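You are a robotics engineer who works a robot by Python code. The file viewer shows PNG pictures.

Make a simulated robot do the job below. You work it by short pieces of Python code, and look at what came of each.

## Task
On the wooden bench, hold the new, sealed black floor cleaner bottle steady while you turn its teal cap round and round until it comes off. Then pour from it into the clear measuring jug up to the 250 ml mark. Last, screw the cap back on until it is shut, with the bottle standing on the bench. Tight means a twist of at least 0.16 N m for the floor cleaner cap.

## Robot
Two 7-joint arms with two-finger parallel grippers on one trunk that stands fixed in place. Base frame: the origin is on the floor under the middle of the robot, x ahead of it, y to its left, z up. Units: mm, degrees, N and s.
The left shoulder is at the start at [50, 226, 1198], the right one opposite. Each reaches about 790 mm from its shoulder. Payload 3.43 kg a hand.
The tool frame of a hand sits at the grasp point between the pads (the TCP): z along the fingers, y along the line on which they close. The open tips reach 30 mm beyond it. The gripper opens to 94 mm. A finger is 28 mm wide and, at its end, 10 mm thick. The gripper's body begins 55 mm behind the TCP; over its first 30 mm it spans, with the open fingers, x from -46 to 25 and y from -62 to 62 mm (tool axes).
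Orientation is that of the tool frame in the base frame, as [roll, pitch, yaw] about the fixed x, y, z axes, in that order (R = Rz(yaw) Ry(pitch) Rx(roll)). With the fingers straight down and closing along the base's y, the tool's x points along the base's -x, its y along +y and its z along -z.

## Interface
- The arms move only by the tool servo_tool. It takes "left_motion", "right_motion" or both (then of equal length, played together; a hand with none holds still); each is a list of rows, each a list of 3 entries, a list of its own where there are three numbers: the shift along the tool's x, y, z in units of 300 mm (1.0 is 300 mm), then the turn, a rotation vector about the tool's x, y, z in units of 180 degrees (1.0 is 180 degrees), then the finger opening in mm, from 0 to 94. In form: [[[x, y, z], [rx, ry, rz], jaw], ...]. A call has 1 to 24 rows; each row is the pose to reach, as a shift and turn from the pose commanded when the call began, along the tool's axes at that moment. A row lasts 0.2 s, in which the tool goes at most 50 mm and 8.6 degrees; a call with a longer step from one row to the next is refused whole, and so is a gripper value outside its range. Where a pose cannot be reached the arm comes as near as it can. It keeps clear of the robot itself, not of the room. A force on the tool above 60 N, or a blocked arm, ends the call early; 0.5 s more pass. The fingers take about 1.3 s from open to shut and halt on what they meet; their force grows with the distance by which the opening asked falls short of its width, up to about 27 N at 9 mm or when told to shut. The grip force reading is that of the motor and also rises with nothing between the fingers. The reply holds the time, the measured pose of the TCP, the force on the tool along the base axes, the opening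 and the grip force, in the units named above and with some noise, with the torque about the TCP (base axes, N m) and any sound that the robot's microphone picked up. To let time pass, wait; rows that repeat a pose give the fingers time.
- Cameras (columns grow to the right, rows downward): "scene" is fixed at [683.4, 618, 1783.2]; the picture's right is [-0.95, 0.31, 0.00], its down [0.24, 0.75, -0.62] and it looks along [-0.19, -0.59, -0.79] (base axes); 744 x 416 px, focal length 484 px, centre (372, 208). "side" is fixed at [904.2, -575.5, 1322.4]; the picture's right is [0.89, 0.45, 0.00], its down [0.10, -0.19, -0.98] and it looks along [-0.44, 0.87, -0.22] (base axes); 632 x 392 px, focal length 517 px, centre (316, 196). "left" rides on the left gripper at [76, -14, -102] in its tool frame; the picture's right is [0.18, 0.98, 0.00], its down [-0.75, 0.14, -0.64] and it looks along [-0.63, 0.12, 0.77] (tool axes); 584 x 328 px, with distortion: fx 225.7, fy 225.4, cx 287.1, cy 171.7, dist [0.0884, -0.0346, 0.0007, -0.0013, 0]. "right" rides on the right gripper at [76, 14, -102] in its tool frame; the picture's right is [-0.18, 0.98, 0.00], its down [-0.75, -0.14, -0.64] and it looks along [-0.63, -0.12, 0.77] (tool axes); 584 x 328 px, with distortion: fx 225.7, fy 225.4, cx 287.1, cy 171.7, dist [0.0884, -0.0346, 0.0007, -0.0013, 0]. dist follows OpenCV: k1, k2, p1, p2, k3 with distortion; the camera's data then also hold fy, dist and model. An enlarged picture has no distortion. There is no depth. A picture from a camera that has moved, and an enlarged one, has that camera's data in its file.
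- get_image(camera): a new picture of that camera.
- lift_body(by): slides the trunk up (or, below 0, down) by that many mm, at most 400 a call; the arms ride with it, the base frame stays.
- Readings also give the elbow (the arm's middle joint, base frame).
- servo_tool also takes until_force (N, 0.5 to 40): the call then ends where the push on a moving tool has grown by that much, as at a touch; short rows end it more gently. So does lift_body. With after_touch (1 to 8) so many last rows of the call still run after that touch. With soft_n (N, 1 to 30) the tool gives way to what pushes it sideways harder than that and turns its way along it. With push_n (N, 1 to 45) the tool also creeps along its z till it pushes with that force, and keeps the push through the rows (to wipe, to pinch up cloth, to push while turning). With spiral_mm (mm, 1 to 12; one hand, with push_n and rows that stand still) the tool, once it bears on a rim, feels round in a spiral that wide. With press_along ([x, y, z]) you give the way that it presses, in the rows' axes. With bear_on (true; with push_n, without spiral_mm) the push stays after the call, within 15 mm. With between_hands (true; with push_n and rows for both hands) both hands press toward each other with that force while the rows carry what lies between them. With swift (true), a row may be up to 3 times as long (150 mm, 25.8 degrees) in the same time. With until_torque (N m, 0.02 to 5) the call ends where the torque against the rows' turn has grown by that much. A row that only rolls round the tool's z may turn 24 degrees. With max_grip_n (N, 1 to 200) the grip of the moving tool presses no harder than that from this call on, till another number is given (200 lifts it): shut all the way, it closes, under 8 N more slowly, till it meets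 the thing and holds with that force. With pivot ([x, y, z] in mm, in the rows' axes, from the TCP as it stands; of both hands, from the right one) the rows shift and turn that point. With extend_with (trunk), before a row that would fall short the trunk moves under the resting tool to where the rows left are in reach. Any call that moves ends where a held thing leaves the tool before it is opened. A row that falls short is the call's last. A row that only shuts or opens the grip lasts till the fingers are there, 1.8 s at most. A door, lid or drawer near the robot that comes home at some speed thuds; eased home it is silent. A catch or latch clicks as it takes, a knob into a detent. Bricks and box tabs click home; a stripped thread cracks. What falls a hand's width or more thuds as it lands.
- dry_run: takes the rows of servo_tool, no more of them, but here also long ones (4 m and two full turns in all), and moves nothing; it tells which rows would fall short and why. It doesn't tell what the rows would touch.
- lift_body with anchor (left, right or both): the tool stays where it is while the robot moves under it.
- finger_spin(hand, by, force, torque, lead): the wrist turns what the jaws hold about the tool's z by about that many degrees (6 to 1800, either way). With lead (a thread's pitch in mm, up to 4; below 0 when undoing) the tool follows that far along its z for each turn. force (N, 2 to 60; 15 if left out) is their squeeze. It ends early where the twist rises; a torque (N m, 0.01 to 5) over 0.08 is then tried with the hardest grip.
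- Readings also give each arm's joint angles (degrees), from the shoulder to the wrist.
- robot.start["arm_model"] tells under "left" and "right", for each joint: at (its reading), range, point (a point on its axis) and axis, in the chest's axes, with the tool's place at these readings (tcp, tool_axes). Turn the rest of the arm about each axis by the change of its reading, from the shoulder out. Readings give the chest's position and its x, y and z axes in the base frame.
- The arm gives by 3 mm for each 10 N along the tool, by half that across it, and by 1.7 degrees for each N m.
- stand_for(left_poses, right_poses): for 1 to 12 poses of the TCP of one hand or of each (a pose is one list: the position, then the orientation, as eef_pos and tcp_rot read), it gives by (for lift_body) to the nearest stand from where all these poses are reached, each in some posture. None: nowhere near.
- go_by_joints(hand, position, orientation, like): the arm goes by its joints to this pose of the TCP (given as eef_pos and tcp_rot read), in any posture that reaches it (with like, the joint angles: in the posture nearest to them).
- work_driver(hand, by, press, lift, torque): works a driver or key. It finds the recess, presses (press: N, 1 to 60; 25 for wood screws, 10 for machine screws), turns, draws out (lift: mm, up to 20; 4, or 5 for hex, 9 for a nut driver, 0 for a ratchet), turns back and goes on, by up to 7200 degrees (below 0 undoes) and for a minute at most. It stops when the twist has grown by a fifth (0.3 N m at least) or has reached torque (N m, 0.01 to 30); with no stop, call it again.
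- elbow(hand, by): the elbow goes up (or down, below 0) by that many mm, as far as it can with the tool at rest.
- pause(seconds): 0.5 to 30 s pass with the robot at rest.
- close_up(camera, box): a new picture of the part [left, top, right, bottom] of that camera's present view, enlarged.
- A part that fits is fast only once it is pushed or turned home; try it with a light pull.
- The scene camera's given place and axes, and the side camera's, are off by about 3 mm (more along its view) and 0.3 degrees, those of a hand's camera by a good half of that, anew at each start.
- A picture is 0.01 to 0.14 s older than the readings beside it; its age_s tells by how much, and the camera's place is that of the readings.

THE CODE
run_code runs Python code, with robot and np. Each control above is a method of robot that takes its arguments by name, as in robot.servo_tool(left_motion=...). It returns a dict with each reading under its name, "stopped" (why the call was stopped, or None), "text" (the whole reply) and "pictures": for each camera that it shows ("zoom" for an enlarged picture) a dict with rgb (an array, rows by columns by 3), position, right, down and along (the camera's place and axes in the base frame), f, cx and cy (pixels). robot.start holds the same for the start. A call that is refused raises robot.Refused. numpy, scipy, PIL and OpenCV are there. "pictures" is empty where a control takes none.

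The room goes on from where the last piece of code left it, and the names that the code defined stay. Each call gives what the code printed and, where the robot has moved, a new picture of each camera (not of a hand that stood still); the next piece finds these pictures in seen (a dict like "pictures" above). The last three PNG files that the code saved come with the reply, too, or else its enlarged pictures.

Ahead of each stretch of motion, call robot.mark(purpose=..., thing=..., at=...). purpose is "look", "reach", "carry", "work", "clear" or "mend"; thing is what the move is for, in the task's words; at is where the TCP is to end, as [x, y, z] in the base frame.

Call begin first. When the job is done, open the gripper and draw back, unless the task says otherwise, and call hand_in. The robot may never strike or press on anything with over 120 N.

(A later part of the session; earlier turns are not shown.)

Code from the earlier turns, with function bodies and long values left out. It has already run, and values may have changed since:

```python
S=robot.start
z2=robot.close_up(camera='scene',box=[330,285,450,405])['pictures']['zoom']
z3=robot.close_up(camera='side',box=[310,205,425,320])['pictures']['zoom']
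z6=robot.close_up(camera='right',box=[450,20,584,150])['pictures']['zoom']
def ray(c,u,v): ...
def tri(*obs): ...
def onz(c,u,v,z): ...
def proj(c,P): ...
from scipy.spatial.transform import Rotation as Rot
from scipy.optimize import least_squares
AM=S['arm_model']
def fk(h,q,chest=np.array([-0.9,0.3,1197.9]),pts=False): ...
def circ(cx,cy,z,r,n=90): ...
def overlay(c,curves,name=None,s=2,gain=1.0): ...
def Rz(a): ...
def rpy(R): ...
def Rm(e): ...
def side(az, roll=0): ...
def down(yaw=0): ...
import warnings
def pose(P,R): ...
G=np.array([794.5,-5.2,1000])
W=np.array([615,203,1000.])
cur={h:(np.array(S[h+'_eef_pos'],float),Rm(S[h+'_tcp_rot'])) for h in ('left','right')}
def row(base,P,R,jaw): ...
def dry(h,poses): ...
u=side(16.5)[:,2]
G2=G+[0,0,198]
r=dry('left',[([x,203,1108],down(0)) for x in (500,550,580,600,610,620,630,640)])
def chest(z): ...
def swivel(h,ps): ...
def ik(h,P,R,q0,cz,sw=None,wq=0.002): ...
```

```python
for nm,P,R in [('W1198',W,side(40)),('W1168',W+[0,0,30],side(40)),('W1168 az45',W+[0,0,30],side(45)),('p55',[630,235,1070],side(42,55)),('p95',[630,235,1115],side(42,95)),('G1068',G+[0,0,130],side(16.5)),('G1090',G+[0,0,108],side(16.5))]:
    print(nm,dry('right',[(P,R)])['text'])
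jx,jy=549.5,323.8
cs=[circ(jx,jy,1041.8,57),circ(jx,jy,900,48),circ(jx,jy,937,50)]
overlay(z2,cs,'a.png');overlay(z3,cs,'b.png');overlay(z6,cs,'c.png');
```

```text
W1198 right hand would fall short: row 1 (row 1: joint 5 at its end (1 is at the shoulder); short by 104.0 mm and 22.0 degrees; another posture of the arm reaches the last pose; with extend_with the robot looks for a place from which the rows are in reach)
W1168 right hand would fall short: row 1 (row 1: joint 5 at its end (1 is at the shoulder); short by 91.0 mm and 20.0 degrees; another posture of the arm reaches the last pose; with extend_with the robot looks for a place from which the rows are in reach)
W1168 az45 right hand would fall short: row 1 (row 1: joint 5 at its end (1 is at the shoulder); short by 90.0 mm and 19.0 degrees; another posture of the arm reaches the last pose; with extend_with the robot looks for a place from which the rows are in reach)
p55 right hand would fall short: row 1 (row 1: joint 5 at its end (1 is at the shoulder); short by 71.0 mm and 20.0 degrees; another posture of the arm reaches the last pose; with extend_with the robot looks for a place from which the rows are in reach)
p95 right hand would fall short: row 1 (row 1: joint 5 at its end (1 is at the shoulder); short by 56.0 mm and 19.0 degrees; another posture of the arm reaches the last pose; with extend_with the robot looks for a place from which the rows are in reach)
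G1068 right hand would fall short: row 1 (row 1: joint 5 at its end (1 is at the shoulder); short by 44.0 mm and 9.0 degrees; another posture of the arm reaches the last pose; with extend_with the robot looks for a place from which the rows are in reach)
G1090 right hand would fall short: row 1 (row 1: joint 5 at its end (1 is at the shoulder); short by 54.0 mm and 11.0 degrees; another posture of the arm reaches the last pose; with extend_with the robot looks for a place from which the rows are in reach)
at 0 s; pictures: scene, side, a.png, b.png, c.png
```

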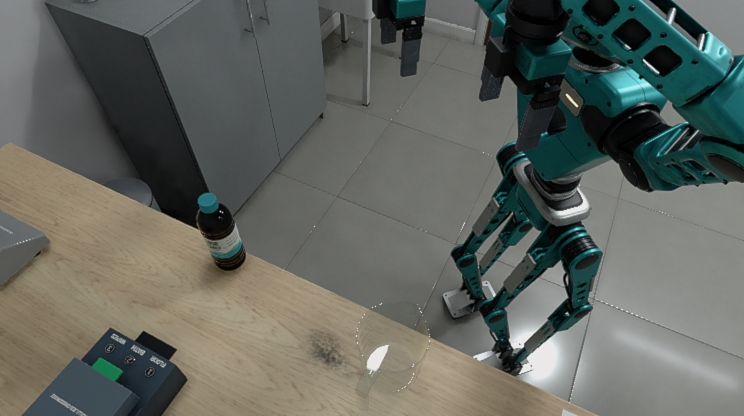

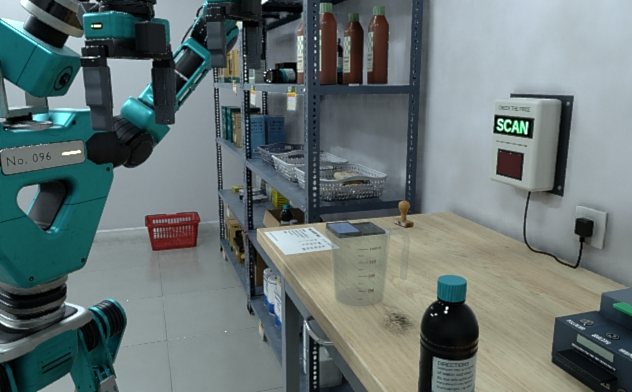

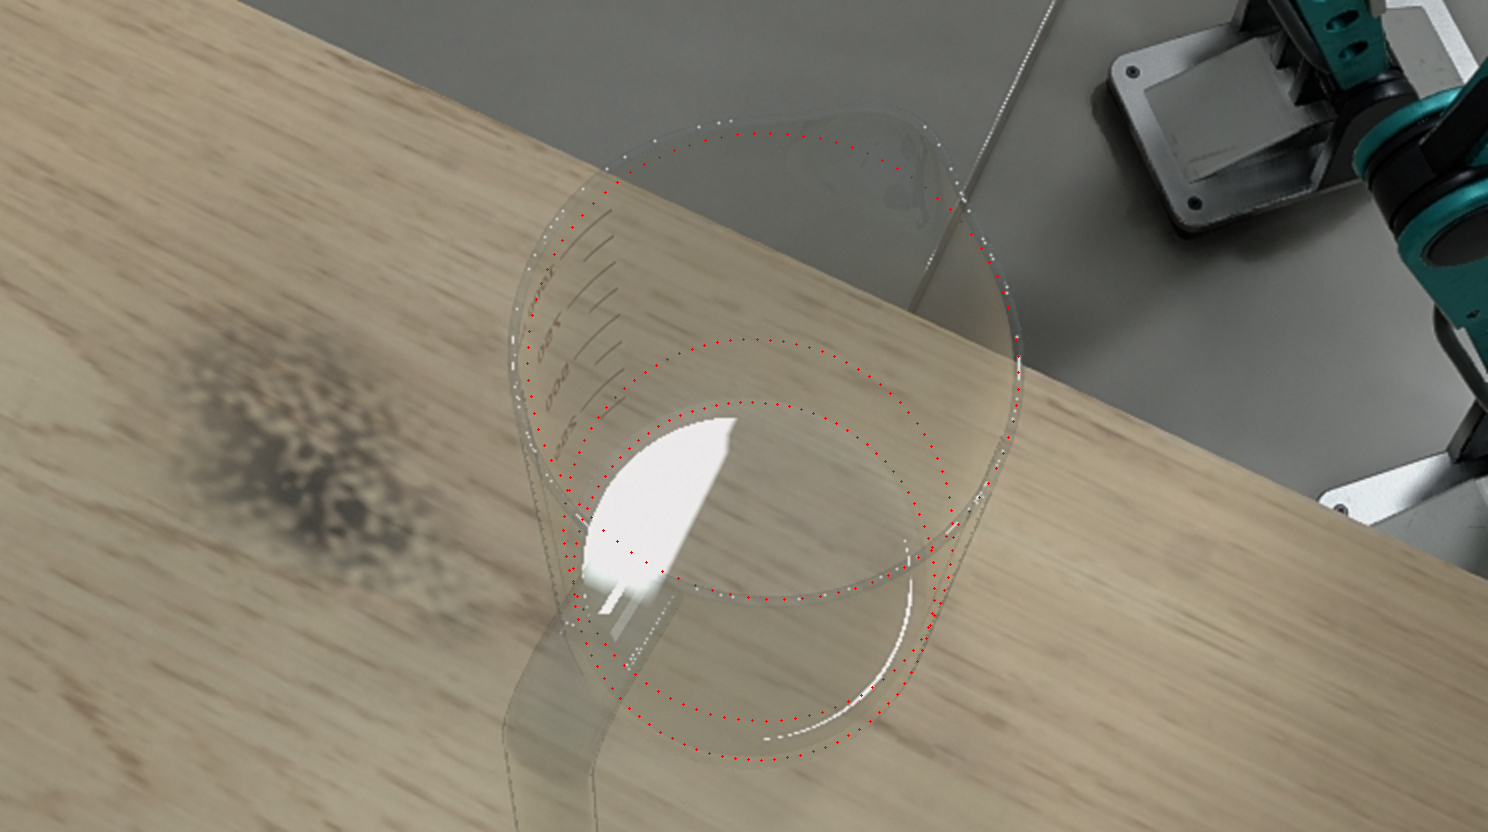

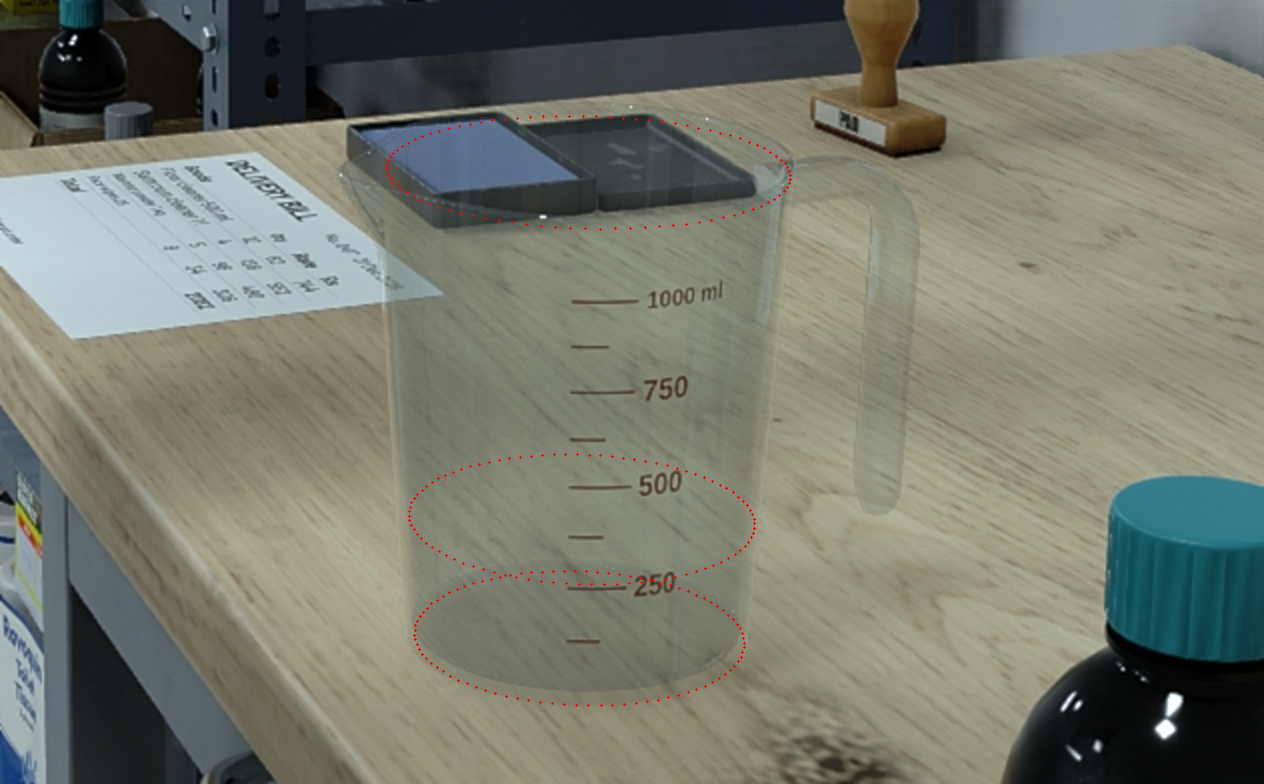

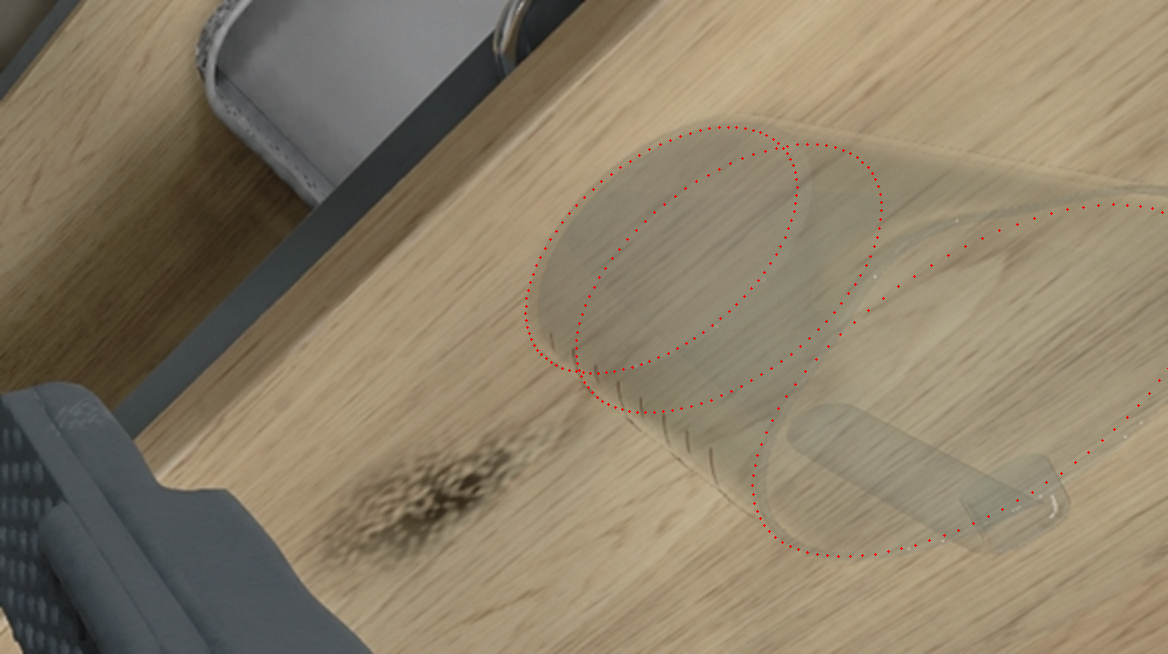

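```python
AZG=16.5;u=side(AZG)[:,2]
DROP=120
PRE=G-u*95+[0,0,DROP]
qpre,e,sw,el=ik('right',PRE,side(AZG),np.array([60,10,-50,74,-8,-33,50.]),1197.9,55)
print(qpre,e,sw,el)
q0=np.array(S['right_joint angles'])
for t in np.linspace(0,1,11):
    p,r,ps=fk('right',q0+(qpre-q0)*t,pts=True);print(round(t,1),p,r[:,2],ps[3])
zz=robot.close_up(camera='side',box=[20,0,290,150])
zz=robot.close_up(camera='scene',box=[350,0,620,160])
```

```text
[ 61.16  15.25 -57.76  75.11 -13.27 -33.69  65.72] 0.0 55 [ 314.88 -288.88 1063.72]
0.0 [ 399.99  -85.22 1294.46] [-0. -0. -1.] [ 267.13 -328.1  1383.86]
0.1 [ 411.06  -25.48 1274.66] [-0.06  0.29 -0.95] [ 288.56 -323.96 1357.94]
0.2 [ 420.51   29.01 1270.1 ] [-0.12  0.56 -0.82] [ 306.84 -319.86 1329.49]
0.3 [ 434.58   73.1  1278.06] [-0.15  0.78 -0.61] [ 321.66 -315.81 1298.92]
0.4 [ 458.15  102.79 1292.73] [-0.11  0.93 -0.35] [ 332.78 -311.81 1266.64]
0.5 [ 493.49  115.72 1306.13] [-0.    1.   -0.09] [ 340.01 -307.86 1233.11]
0.6 [ 539.48  111.34 1309.65] [0.18 0.98 0.12] [ 343.2  -303.96 1198.8 ]
0.7 [ 591.46   90.95 1295.71] [0.4  0.88 0.26] [ 342.28 -300.12 1164.21]
0.8 [ 642.01   57.43 1259.44] [0.64 0.71 0.28] [ 337.21 -296.32 1129.83]
0.9 [ 682.21   14.82 1199.79] [0.84 0.51 0.19] [ 328.05 -292.57 1096.17]
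1.0 [ 703.41  -32.18 1120.  ] [ 0.96  0.28 -0.  ] [ 314.88 -288.88 1063.72]
at 0 s; pictures: 029_zoom.png, 030_zoom.png
```

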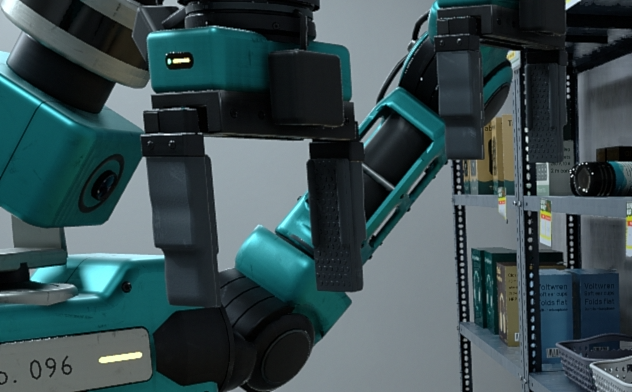

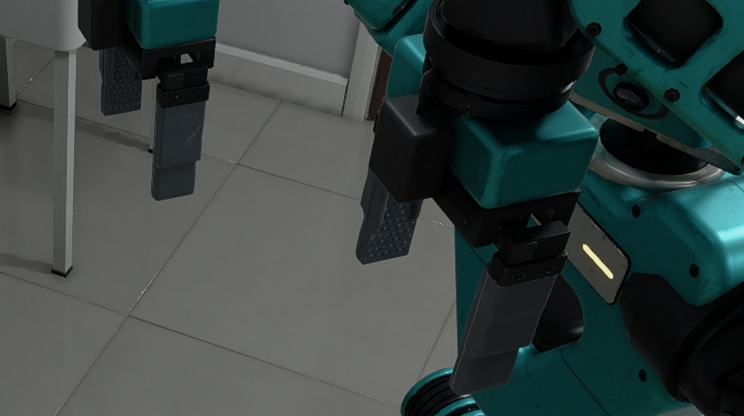

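```python
last=None
def upd(r,show=True):
    global last
    last=r
    for h in ('left','right'):
        if h+'_eef_pos' in r: cur[h]=(np.array(r[h+'_eef_pos'],float),Rm(r[h+'_tcp_rot']))
    if show: print(r['text'])
    return r
qpre,e,sw,el=ik('right',PRE,side(AZG),qpre,1197.9,45)
robot.mark(purpose='reach',thing='floor cleaner bottle',at=[float(v) for v in G])
r=upd(robot.go_by_joints(hand='right',position=[float(v) for v in PRE],orientation=[float(v) for v in rpy(side(AZG))],like=[float(v) for v in qpre]))
print(cur['right'])
print(dry('right',[(G+[0,0,DROP]-u*d,side(AZG)) for d in (60,30,10,0,-4)])['text'])
```

```text
clock: 4.5
left_eef_pos: [355.6, 203.8, 1373.7]
left_tcp_rot: [-179.9, 0.1, -179.9]
left_contact_force: [0.2, -0.5, -0.3]
left_torque: [0.0, 0.04, 0.01]
left_grip_width: 94.2
left_gripper_force: 0.1
left_joint angles: [153.4, 35.9, -110.8, 82.4, -41.9, 115.0, -131.9]
left_elbow: [170.7, 388.5, 1426.9]
right_eef_pos: [703.6, -32.6, 1120.3]
right_tcp_rot: [34.2, 89.9, 50.6]
right_contact_force: [0.2, -0.9, 0.1]
right_torque: [0.02, 0.0, -0.02]
right_grip_width: 93.9
right_gripper_force: 0.0
right_joint angles: [71.2, 19.5, -75.3, 75.3, -15.1, -36.8, 84.9]
right_elbow: [328.9, -309.5, 1110.0]
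trunk travel left (down, up): [-226.0, 41.0]
chest position: [0.1, -0.3, 1199.0]
chest axes: [[1.0, 0.0, 0.0], [0.0, 1.0, -0.0001], [0.0, 0.0001, 1.0]]
(array([ 703.6,  -32.6, 1120.3]), array([[ 0.  , -0.28,  0.96],
       [ 0.  ,  0.96,  0.28],
       [-1.  ,  0.  ,  0.  ]]))
every row is in reach
at 5 s; pictures: scene, right, side
```

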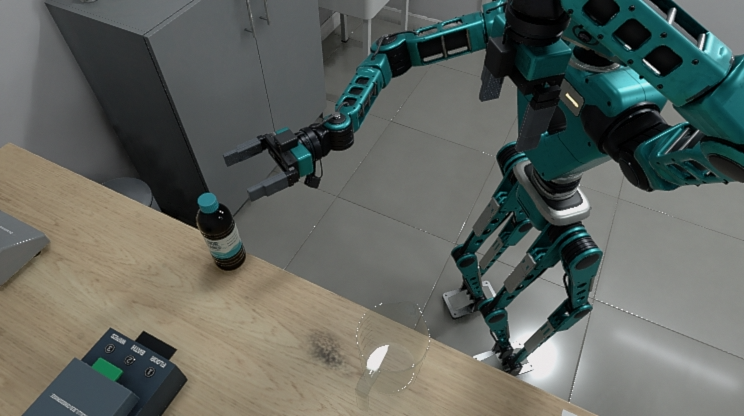

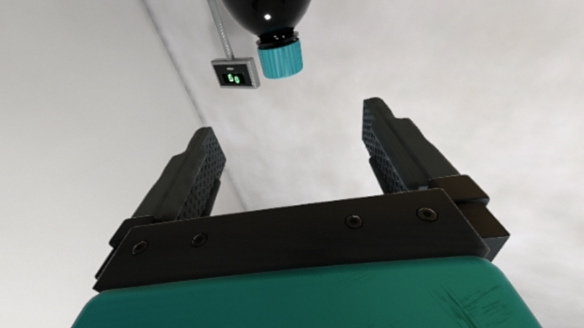

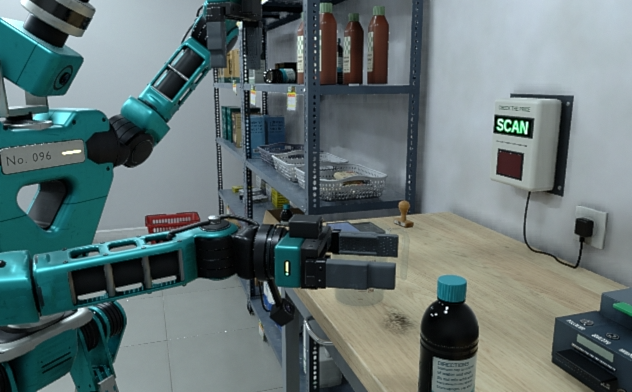

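```python
y1=robot.close_up(camera='right',box=[200,0,350,90])['pictures']['zoom']
y2=robot.close_up(camera='side',box=[220,205,420,335])['pictures']['zoom']
y3=robot.close_up(camera='scene',box=[195,110,365,215])['pictures']['zoom']
bx,by=794.5,-5.2
cs=[circ(bx,by,1099.4,16.5),circ(bx,by,1080,16.5),circ(bx,by,1040,33)]
overlay(y1,cs,'a.png',gain=1.5)
def toolpts(h,pts): return (cur[h][1]@np.array(pts,float).T).T+cur[h][0]
def seg(a,b,n=15): return np.linspace(a,b,n)
def fingers(h,w):
    o=[]
    for s in (-1,1):
        c=toolpts(h,[[-14,s*w/2,-30],[-14,s*w/2,30],[14,s*w/2,30],[14,s*w/2,-30]])
        o+=[seg(c[i],c[i+1]) for i in range(3)]
    return o
cs=fingers('right',94)+[toolpts('right',[[76,14,-102],[90,14,-102],[100,14,-102]])]
overlay(y2,cs,'b.png',gain=1.5);overlay(y3,cs,'c.png',gain=1.5);
pre_pose=cur['right']
```

```text
at 5 s; pictures: a.png, b.png, c.png
```

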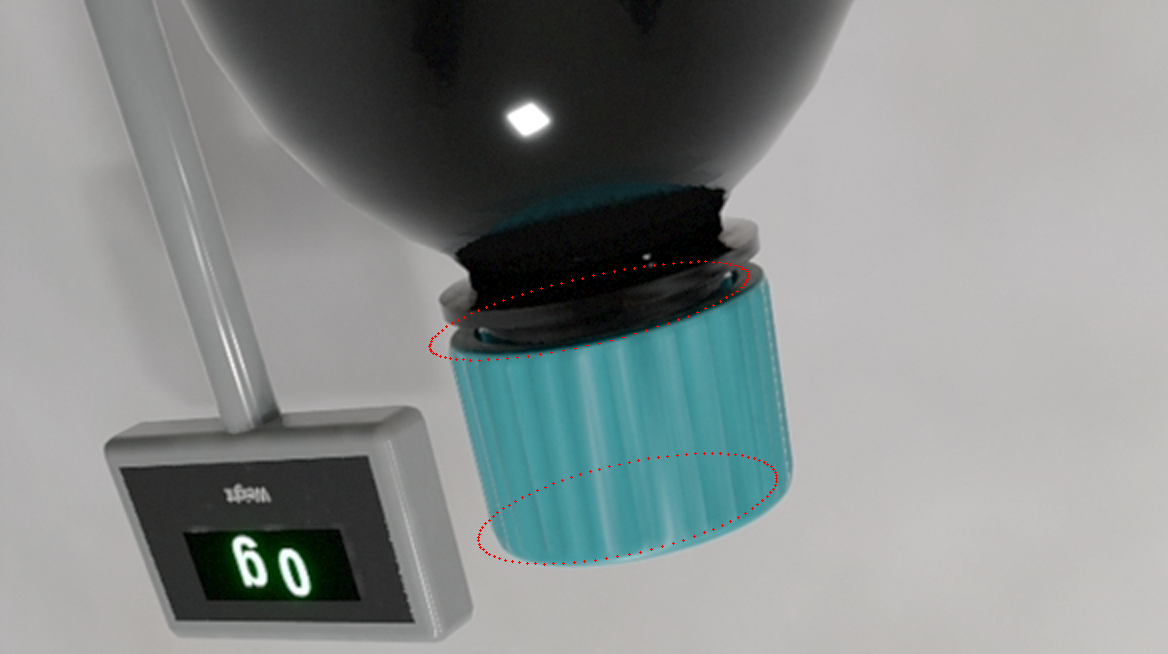

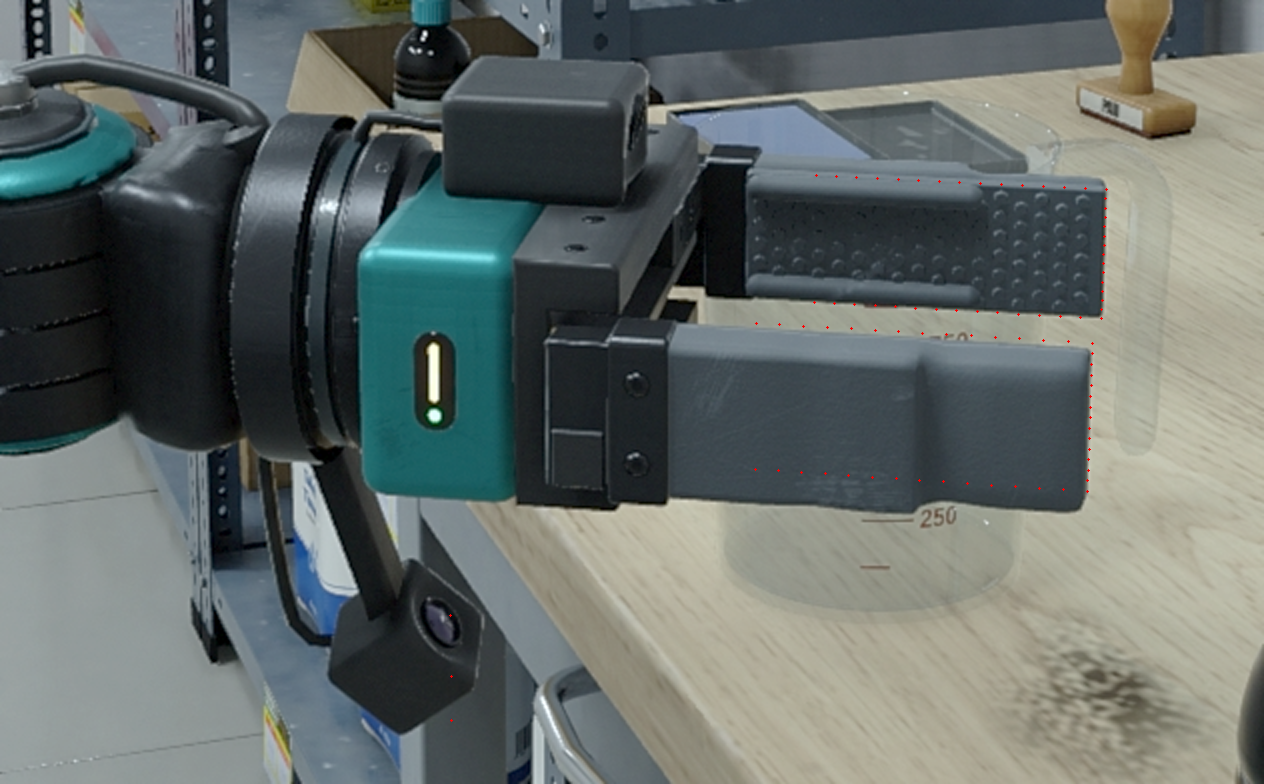

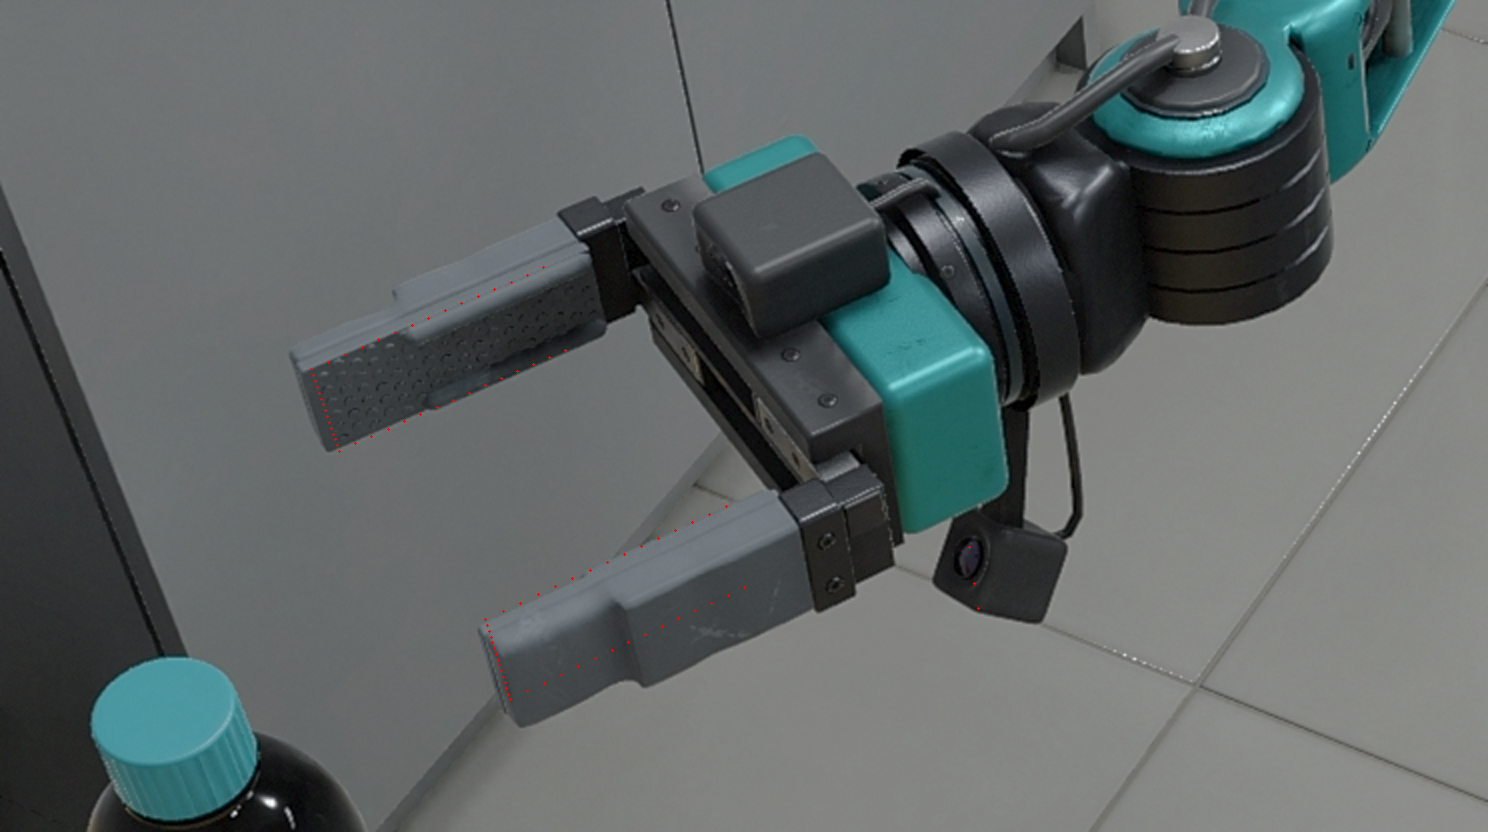

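```python
from scipy.spatial.transform import Slerp
from scipy.interpolate import PchipInterpolator
cmd={'right':(PRE.copy(),side(AZG)),'left':cur['left']}
jawc={'right':94,'left':94}
def path(h,wps,n=None,vmax=40,wmax=7.5,jaw=None,ease=True,start=None):
    # smooth path through waypoints [(P,R)], returns list of (P,R,jaw)
    st=start or cmd[h]
    Ps=np.array([st[0]]+[np.array(w[0],float) for w in wps]);Rs=Rot.from_matrix([st[1]]+[w[1] for w in wps])
    d=np.maximum(np.linalg.norm(np.diff(Ps,axis=0),axis=1)/vmax,np.degrees((Rs[:-1].inv()*Rs[1:]).magnitude())/wmax)+1e-6
    s=np.r_[0,np.cumsum(d)]
    if n is None:n=int(np.ceil(s[-1]*(1.35 if ease else 1)))+(1 if ease else 0)
    t=np.arange(1,n+1)/n
    if ease:t=0.4*t+0.6*(0.5-0.5*np.cos(np.pi*t))
    t=np.clip(t*s[-1],0,s[-1])
    P=PchipInterpolator(s,Ps)(t);R=Slerp(s,Rs)(t).as_matrix()
    j=jawc[h] if jaw is None else jaw
    return [(P[i],R[i],j) for i in range(n)]
def rows(h,pl): return [row(cmd[h],*p) for p in pl]
def brief(r,hs=('left','right')):
    print('t',r['clock'],'stopped',r['stopped'],'chest',r['chest position'][2],{k:v for k,v in r.items() if not k.startswith(('left_','right_','chest','trunk')) and k not in('text','pictures','clock','stopped')})
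    for h in hs:
        R=Rm(r[h+'_tcp_rot'])
        print(' ',h,r[h+'_eef_pos'],'x',np.round(R[:,0],3).tolist(),'z',np.round(R[:,2],3).tolist(),'F',r[h+'_contact_force'],'T',r[h+'_torque'],'w',r[h+'_grip_width'],'g',r[h+'_gripper_force'],'q',r[h+'_joint angles'])
def play(left=None,right=None,show=True,dryrun=False,**kw):
    m={h:p for h,p in (('left',left),('right',right)) if p}
    a={h+'_motion':rows(h,p) for h,p in m.items()}
    if dryrun: return robot.dry_run(**a)['text']
    r=upd(robot.servo_tool(**a,**kw),False)
    for h,p in m.items():
        jawc[h]=p[-1][2]
        cmd[h]=(np.array(p[-1][0],float),p[-1][1]) if not r['stopped'] else cur[h]
    if show: brief(r,tuple(m))
    return r
def lift(by,**kw):
    r=upd(robot.lift_body(by=by,**kw),False)
    for h in cmd: cmd[h]=cur[h]
    brief(r);return r
G=np.array([794.3,-3.9,1000])
r=lift(-DROP)
pl=path('right',[(G,side(AZG))],vmax=25)
t=play(right=pl,dryrun=True);print(t)
if 'every row' in t: r=play(right=pl)
y2=robot.close_up(camera='side',box=[340,265,520,392])['pictures']['zoom']
y3=robot.close_up(camera='scene',box=[170,175,320,285])['pictures']['zoom']
```

```text
t 6.5 stopped None chest 1078.6 {}
  left [355.8, 203.9, 1254.9] x [-1.0, 0.0, -0.003] z [0.003, -0.002, -1.0] F [-0.4, -0.7, -0.5] T [-0.04, 0.02, -0.02] w 94.2 g 0.0 q [153.5, 35.7, -110.7, 82.0, -41.8, 115.3, -132.0]
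  right [703.2, -31.8, 1001.9] x [0.005, 0.001, -1.0] z [0.96, 0.279, 0.005] F [-0.2, -0.2, -0.6] T [0.0, -0.02, -0.01] w 93.9 g 0.0 q [71.8, 19.7, -75.9, 75.5, -14.9, -37.0, 85.3]
every row is in reach
t 8.3 stopped None chest 1078.6 {"right joints allow a turn about the tool's z of": [240.0, -330.0]}
  right [794.0, -5.6, 997.7] x [-0.001, 0.001, -1.0] z [0.957, 0.289, -0.001] F [-0.1, -0.4, 0.7] T [-0.02, -0.03, 0.0] w 93.9 g 0.1 q [76.0, -4.5, -64.6, 26.6, -35.2, -11.6, 95.7]
at 8 s; pictures: scene, right, left, side, 040_zoom.png, 041_zoom.png
```

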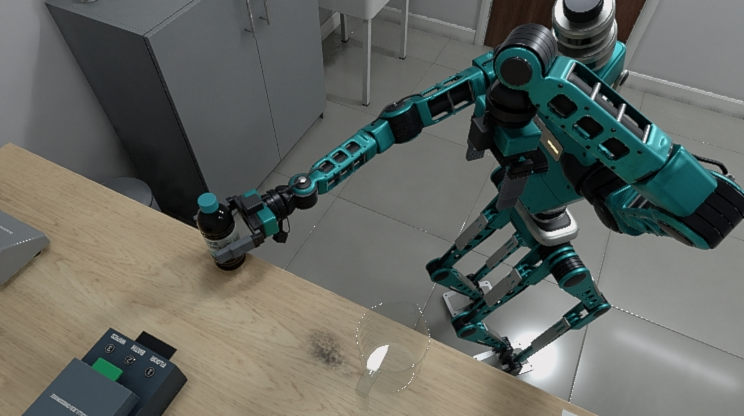

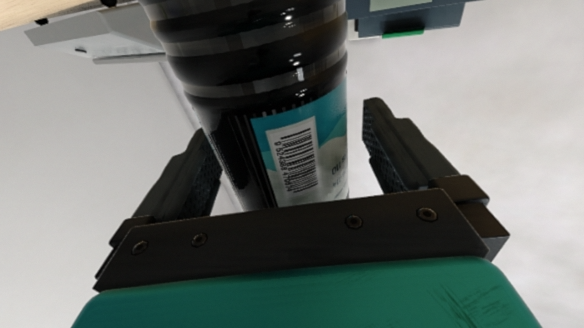

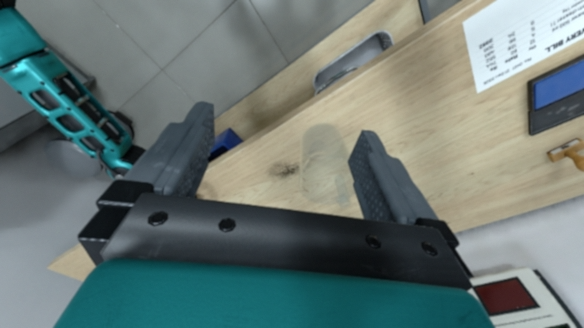

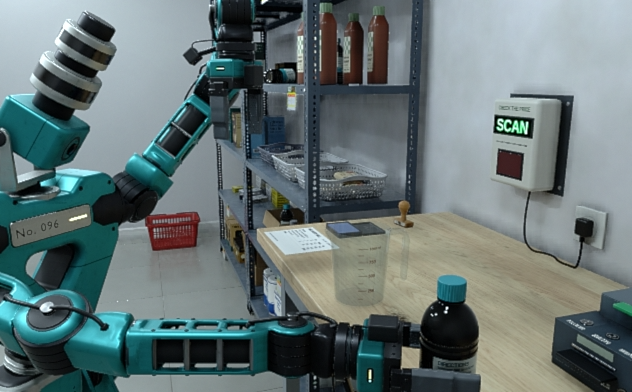

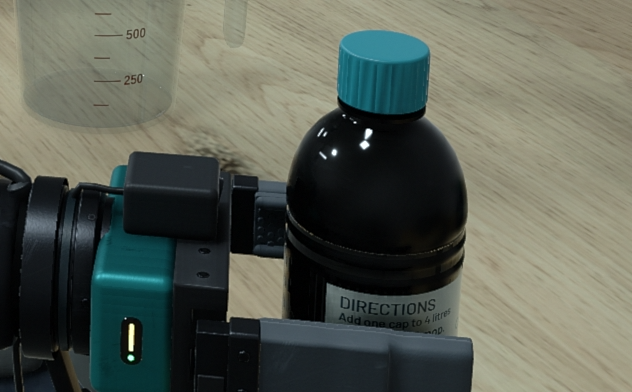

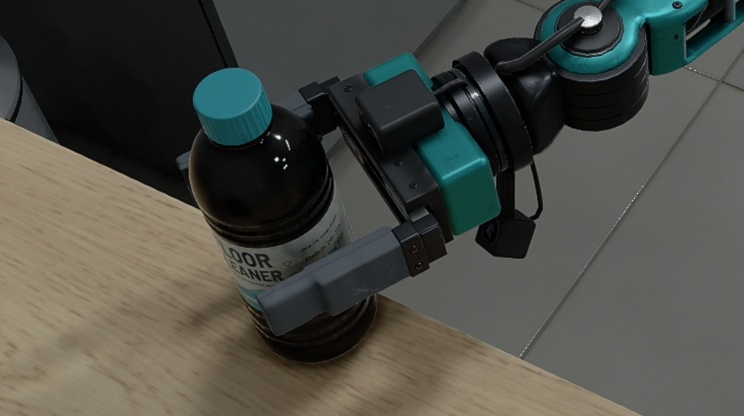

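```python
cmd['right']=cur['right']
r=play(right=[(np.array([793.9,-4.2,998]),side(AZG),80)]+[(np.array([793.9,-4.2,998]),side(AZG),0)]*3)
print(r['text'])
y2=robot.close_up(camera='side',box=[340,265,520,392])['pictures']['zoom']
y3=robot.close_up(camera='scene',box=[170,175,320,285])['pictures']['zoom']
W=np.array([615,203,998.])
for up in (80,100):
    o=np.array([0,0,up])
    pl=path('right',[(np.array([720,95,1060])-o,side(28)),(W+[0,0,15]-o,side(40)),(W-o,side(40))])
    pl+=[(np.array([640,225,1030])-o,side(42,30),0),(np.array([630,235,1040])-o,side(42,55),0),(np.array([630,235,1085])-o,side(42,100),0)]
    print(up,len(pl),play(right=pl,dryrun=True))
```

```text
t 9.7 stopped None chest 1078.6 {"right joints allow a turn about the tool's z of": [250.0, -330.0]}
  right [792.7, -2.4, 997.9] x [-0.005, -0.002, -1.0] z [0.958, 0.287, -0.005] F [1.6, 0.0, -0.2] T [0.12, -0.02, -0.03] w 69.8 g 26.8 q [76.3, -4.9, -64.9, 26.2, -33.9, -11.7, 94.8]
clock: 9.7
left_eef_pos: [356.0, 204.3, 1254.0]
left_tcp_rot: [-179.9, 0.1, -179.9]
left_contact_force: [-0.7, 0.1, 0.7]
left_mean force: [0.01, -0.01, 0.12]
left_torque: [-0.01, -0.01, 0.02]
left_grip_width: 94.2
left_gripper_force: 0.1
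left_joint angles: [153.4, 35.7, -110.8, 82.1, -41.8, 115.3, -132.0]
left_elbow: [171.2, 390.6, 1304.3]
right_eef_pos: [792.7, -2.4, 997.9]
right_tcp_rot: [-179.7, 89.7, -163.0]
right_contact_force: [1.6, 0.0, -0.2]
right_mean force: [0.77, 0.04, -0.22]
right_torque: [0.12, -0.02, -0.03]
right_grip_width: 69.8
right_gripper_force: 26.8
right_joint angles: [76.3, -4.9, -64.9, 26.2, -33.9, -11.7, 94.8]
right_elbow: [345.8, -179.2, 1015.5]
right joints allow a turn about the tool's z of: [250.0, -330.0]
trunk travel left (down, up): [-106.0, 161.0]
chest position: [0.4, 0.5, 1078.6]
chest axes: [[1.0, 0.0, -0.0002], [0.0, 1.0, 0.0], [0.0002, 0.0, 1.0]]
80 15 every row is in reach
100 15 every row is in reach
at 10 s; pictures: scene, right, side, 044_zoom.png, 045_zoom.png
```

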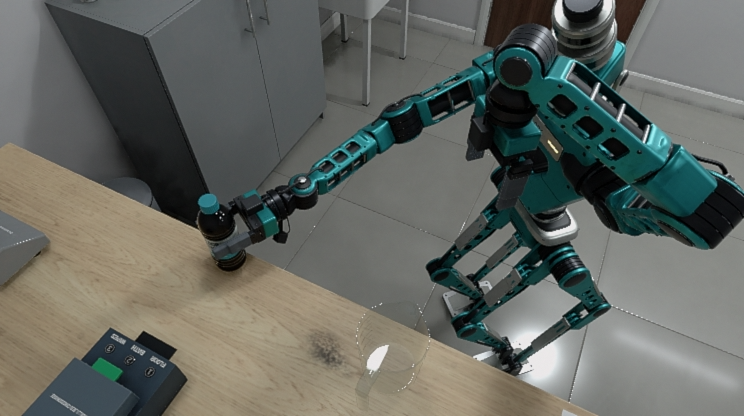

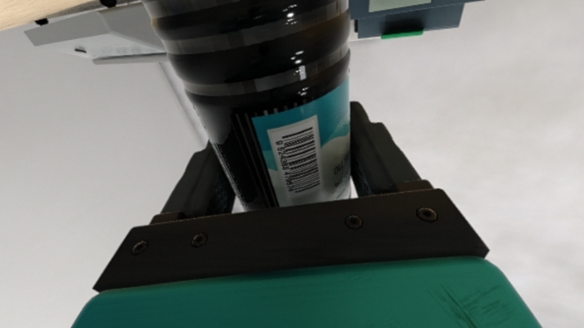

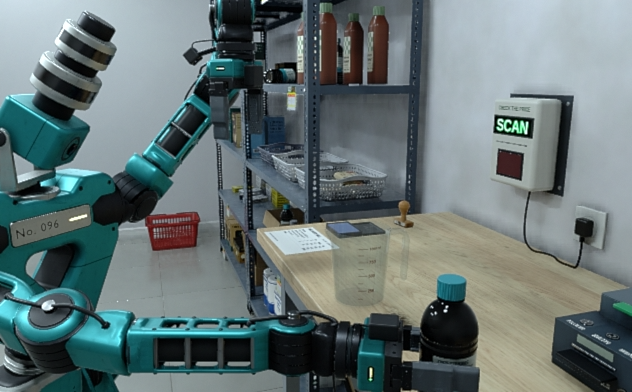

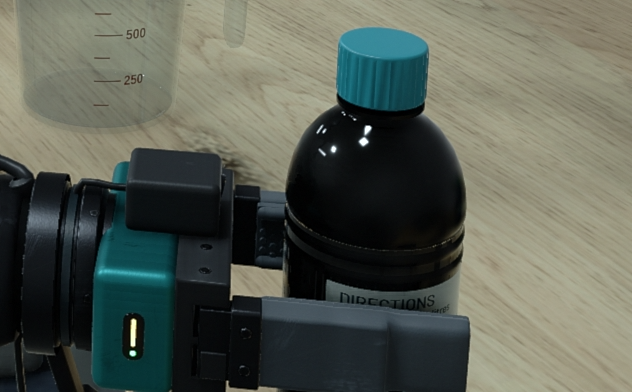

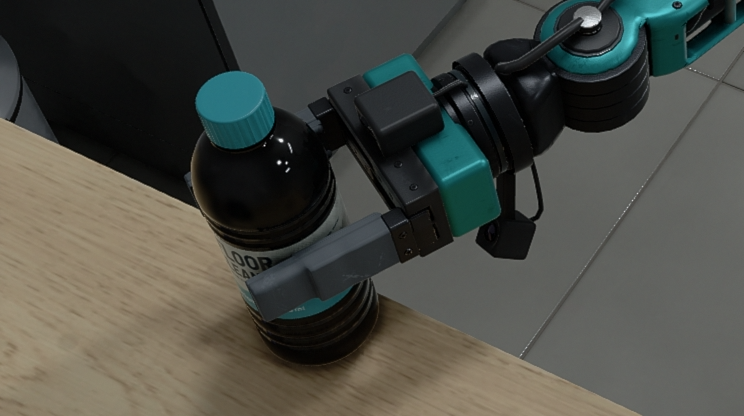

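```python
robot.mark(purpose='carry',thing='floor cleaner bottle',at=[615.,203.,998.])
c0={h:cur[h] for h in cur}
r=lift(100)
cmd['right']=(c0['right'][0]+[0,0,100],side(AZG));cmd['left']=(c0['left'][0]+[0,0,100],c0['left'][1])
AZ=40
plr=path('right',[(np.array([705,103,1055]),side(28)),(W+[0,0,10],side(AZ))],n=13)
pll=path('left',[(np.array([500,203,1280]),down(10)),(np.array([615,203,1165]),down(20))],n=13,jaw=52)
t=play(left=pll,right=plr,dryrun=True);print(t)
if 'every row' in t: r=play(left=pll,right=plr)
```

```text
t 11.5 stopped None chest 1178.4 {}
  left [356.5, 203.2, 1352.7] x [-1.0, -0.002, 0.0] z [0.0, -0.002, -1.0] F [0.2, -0.1, 0.2] T [-0.01, 0.02, 0.0] w 94.2 g 0.0 q [153.3, 35.9, -110.8, 82.4, -41.9, 115.0, -131.9]
  right [793.4, -2.7, 1095.5] x [-0.007, -0.005, -1.0] z [0.958, 0.287, -0.008] F [1.1, 1.4, -4.5] T [-0.02, 0.0, 0.01] w 69.8 g 27.3 q [76.3, -4.9, -65.3, 26.0, -34.4, -11.7, 95.3]
every row is in reach
t 14.6 stopped None chest 1178.1 {"left joints allow a turn about the tool's z of": [20.0, -320.0], "right joints allow a turn about the tool's z of": [130.0, -330.0]}
  left [613.8, 202.0, 1163.5] x [-0.94, -0.34, 0.003] z [-0.004, 0.0, -1.0] F [-0.3, -0.3, -0.9] T [-0.02, -0.02, 0.0] w 52.0 g 0.1 q [113.9, 9.4, -119.7, 27.1, -57.1, 100.3, -145.6]
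  right [614.5, 203.9, 1006.4] x [-0.004, -0.004, -1.0] z [0.769, 0.639, -0.005] F [-0.1, -0.2, -5.3] T [0.03, -0.03, -0.02] w 69.8 g 26.7 q [58.8, -7.8, -73.5, 56.3, -40.3, -20.1, 93.8]
at 15 s; pictures: scene, right, left, side
```

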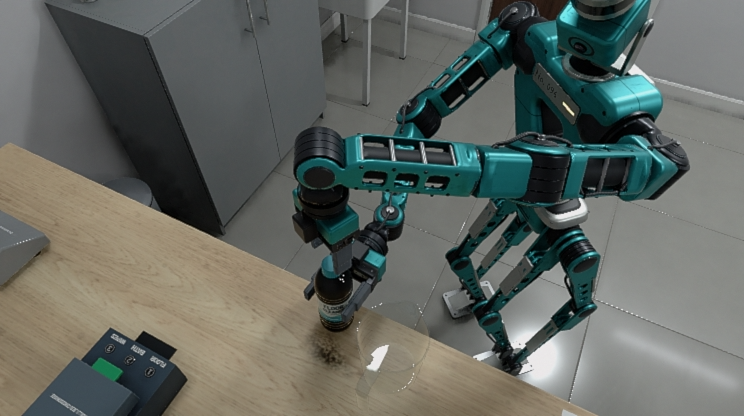

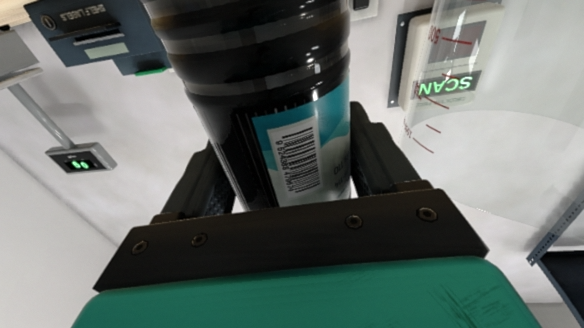

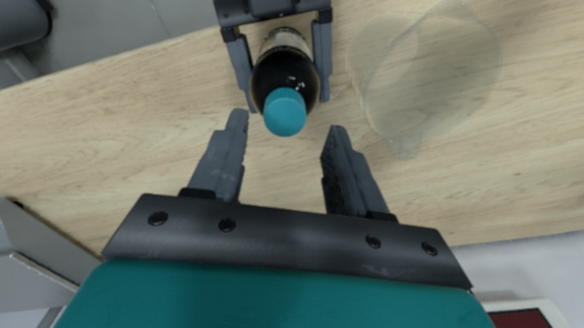

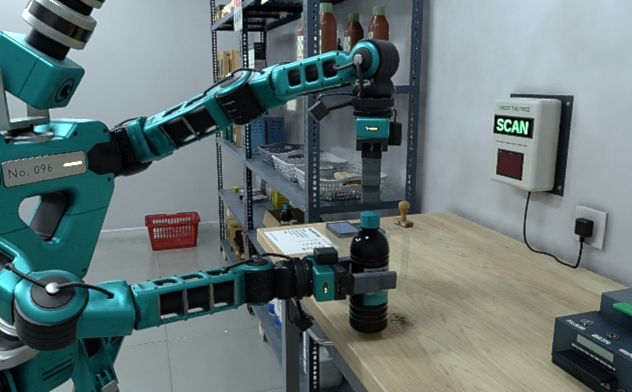

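```python
r=upd(robot.pause(seconds=1.5),False);print({k:v for k,v in r.items() if 'force' in k or 'torque' in k or 'pos' in k})
cmd['right']=(W+[0,0,10],side(AZ))
r=play(right=[(W+[0,0,z],side(AZ),0) for z in (7,4,2,1,0,-1,-2)],until_force=5)
print(r['text'].splitlines()[-3:])
y1=robot.close_up(camera='left',box=[200,40,380,170])['pictures']['zoom']
y2=robot.close_up(camera='side',box=[320,170,420,250])['pictures']['zoom']
y3=robot.close_up(camera='scene',box=[280,235,400,335])['pictures']['zoom']
bx,by=cur['right'][0][:2];zt=cur['right'][0][2]+101.5
cs=[circ(bx,by,zt,16.5),circ(bx,by,zt-19.5,16.5),circ(bx,by,900,33)]+fingers('left',52)
overlay(y1,cs,'a.png',gain=1.5);overlay(y2,cs,'b.png',gain=1.5);overlay(y3,cs,'c.png',gain=1.5);
print(cur)
```

```text
{'left_eef_pos': [613.8, 202.0, 1163.3], 'left_contact_force': [1.1, -0.5, -0.1], 'left_mean force': [0.12, 0.16, 0.23], 'left_torque': [0.0, 0.01, 0.02], 'left_gripper_force': 0.1, 'right_eef_pos': [614.9, 203.6, 1006.4], 'right_contact_force': [-0.5, 0.4, -4.0], 'right_mean force': [-0.05, 0.17, -4.47], 'right_torque': [-0.02, 0.03, 0.01], 'right_gripper_force': 26.5, 'chest position': [-0.2, 0.8, 1178.1]}
t 17.6 stopped None chest 1178.7 {"right joints allow a turn about the tool's z of": [140.0, -330.0]}
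  right [615.4, 201.2, 998.3] x [-0.004, -0.003, -1.0] z [0.767, 0.641, -0.005] F [-0.5, -0.5, 0.0] T [0.04, 0.09, 0.03] w 69.8 g 26.4 q [57.0, -8.7, -71.7, 54.5, -44.6, -18.6, 95.4]
['trunk travel left (down, up): [-206.0, 61.0]', 'chest position: [-0.5, 0.3, 1178.7]', 'chest axes: [[1.0, 0.0, 0.0], [0.0, 1.0, 0.0001], [0.0, -0.0001, 1.0]]']
{'left': (array([ 613.4,  201.7, 1163.6]), array([[-0.94, -0.34, -0.  ],
       [-0.34,  0.94,  0.  ],
       [ 0.  ,  0.  , -1.  ]])), 'right': (array([615.4, 201.2, 998.3]), array([[-0.  , -0.64,  0.77],
       [-0.  ,  0.77,  0.64],
       [-1.  ,  0.  , -0.01]]))}
at 18 s; pictures: scene, right, side, a.png, b.png, c.png
```

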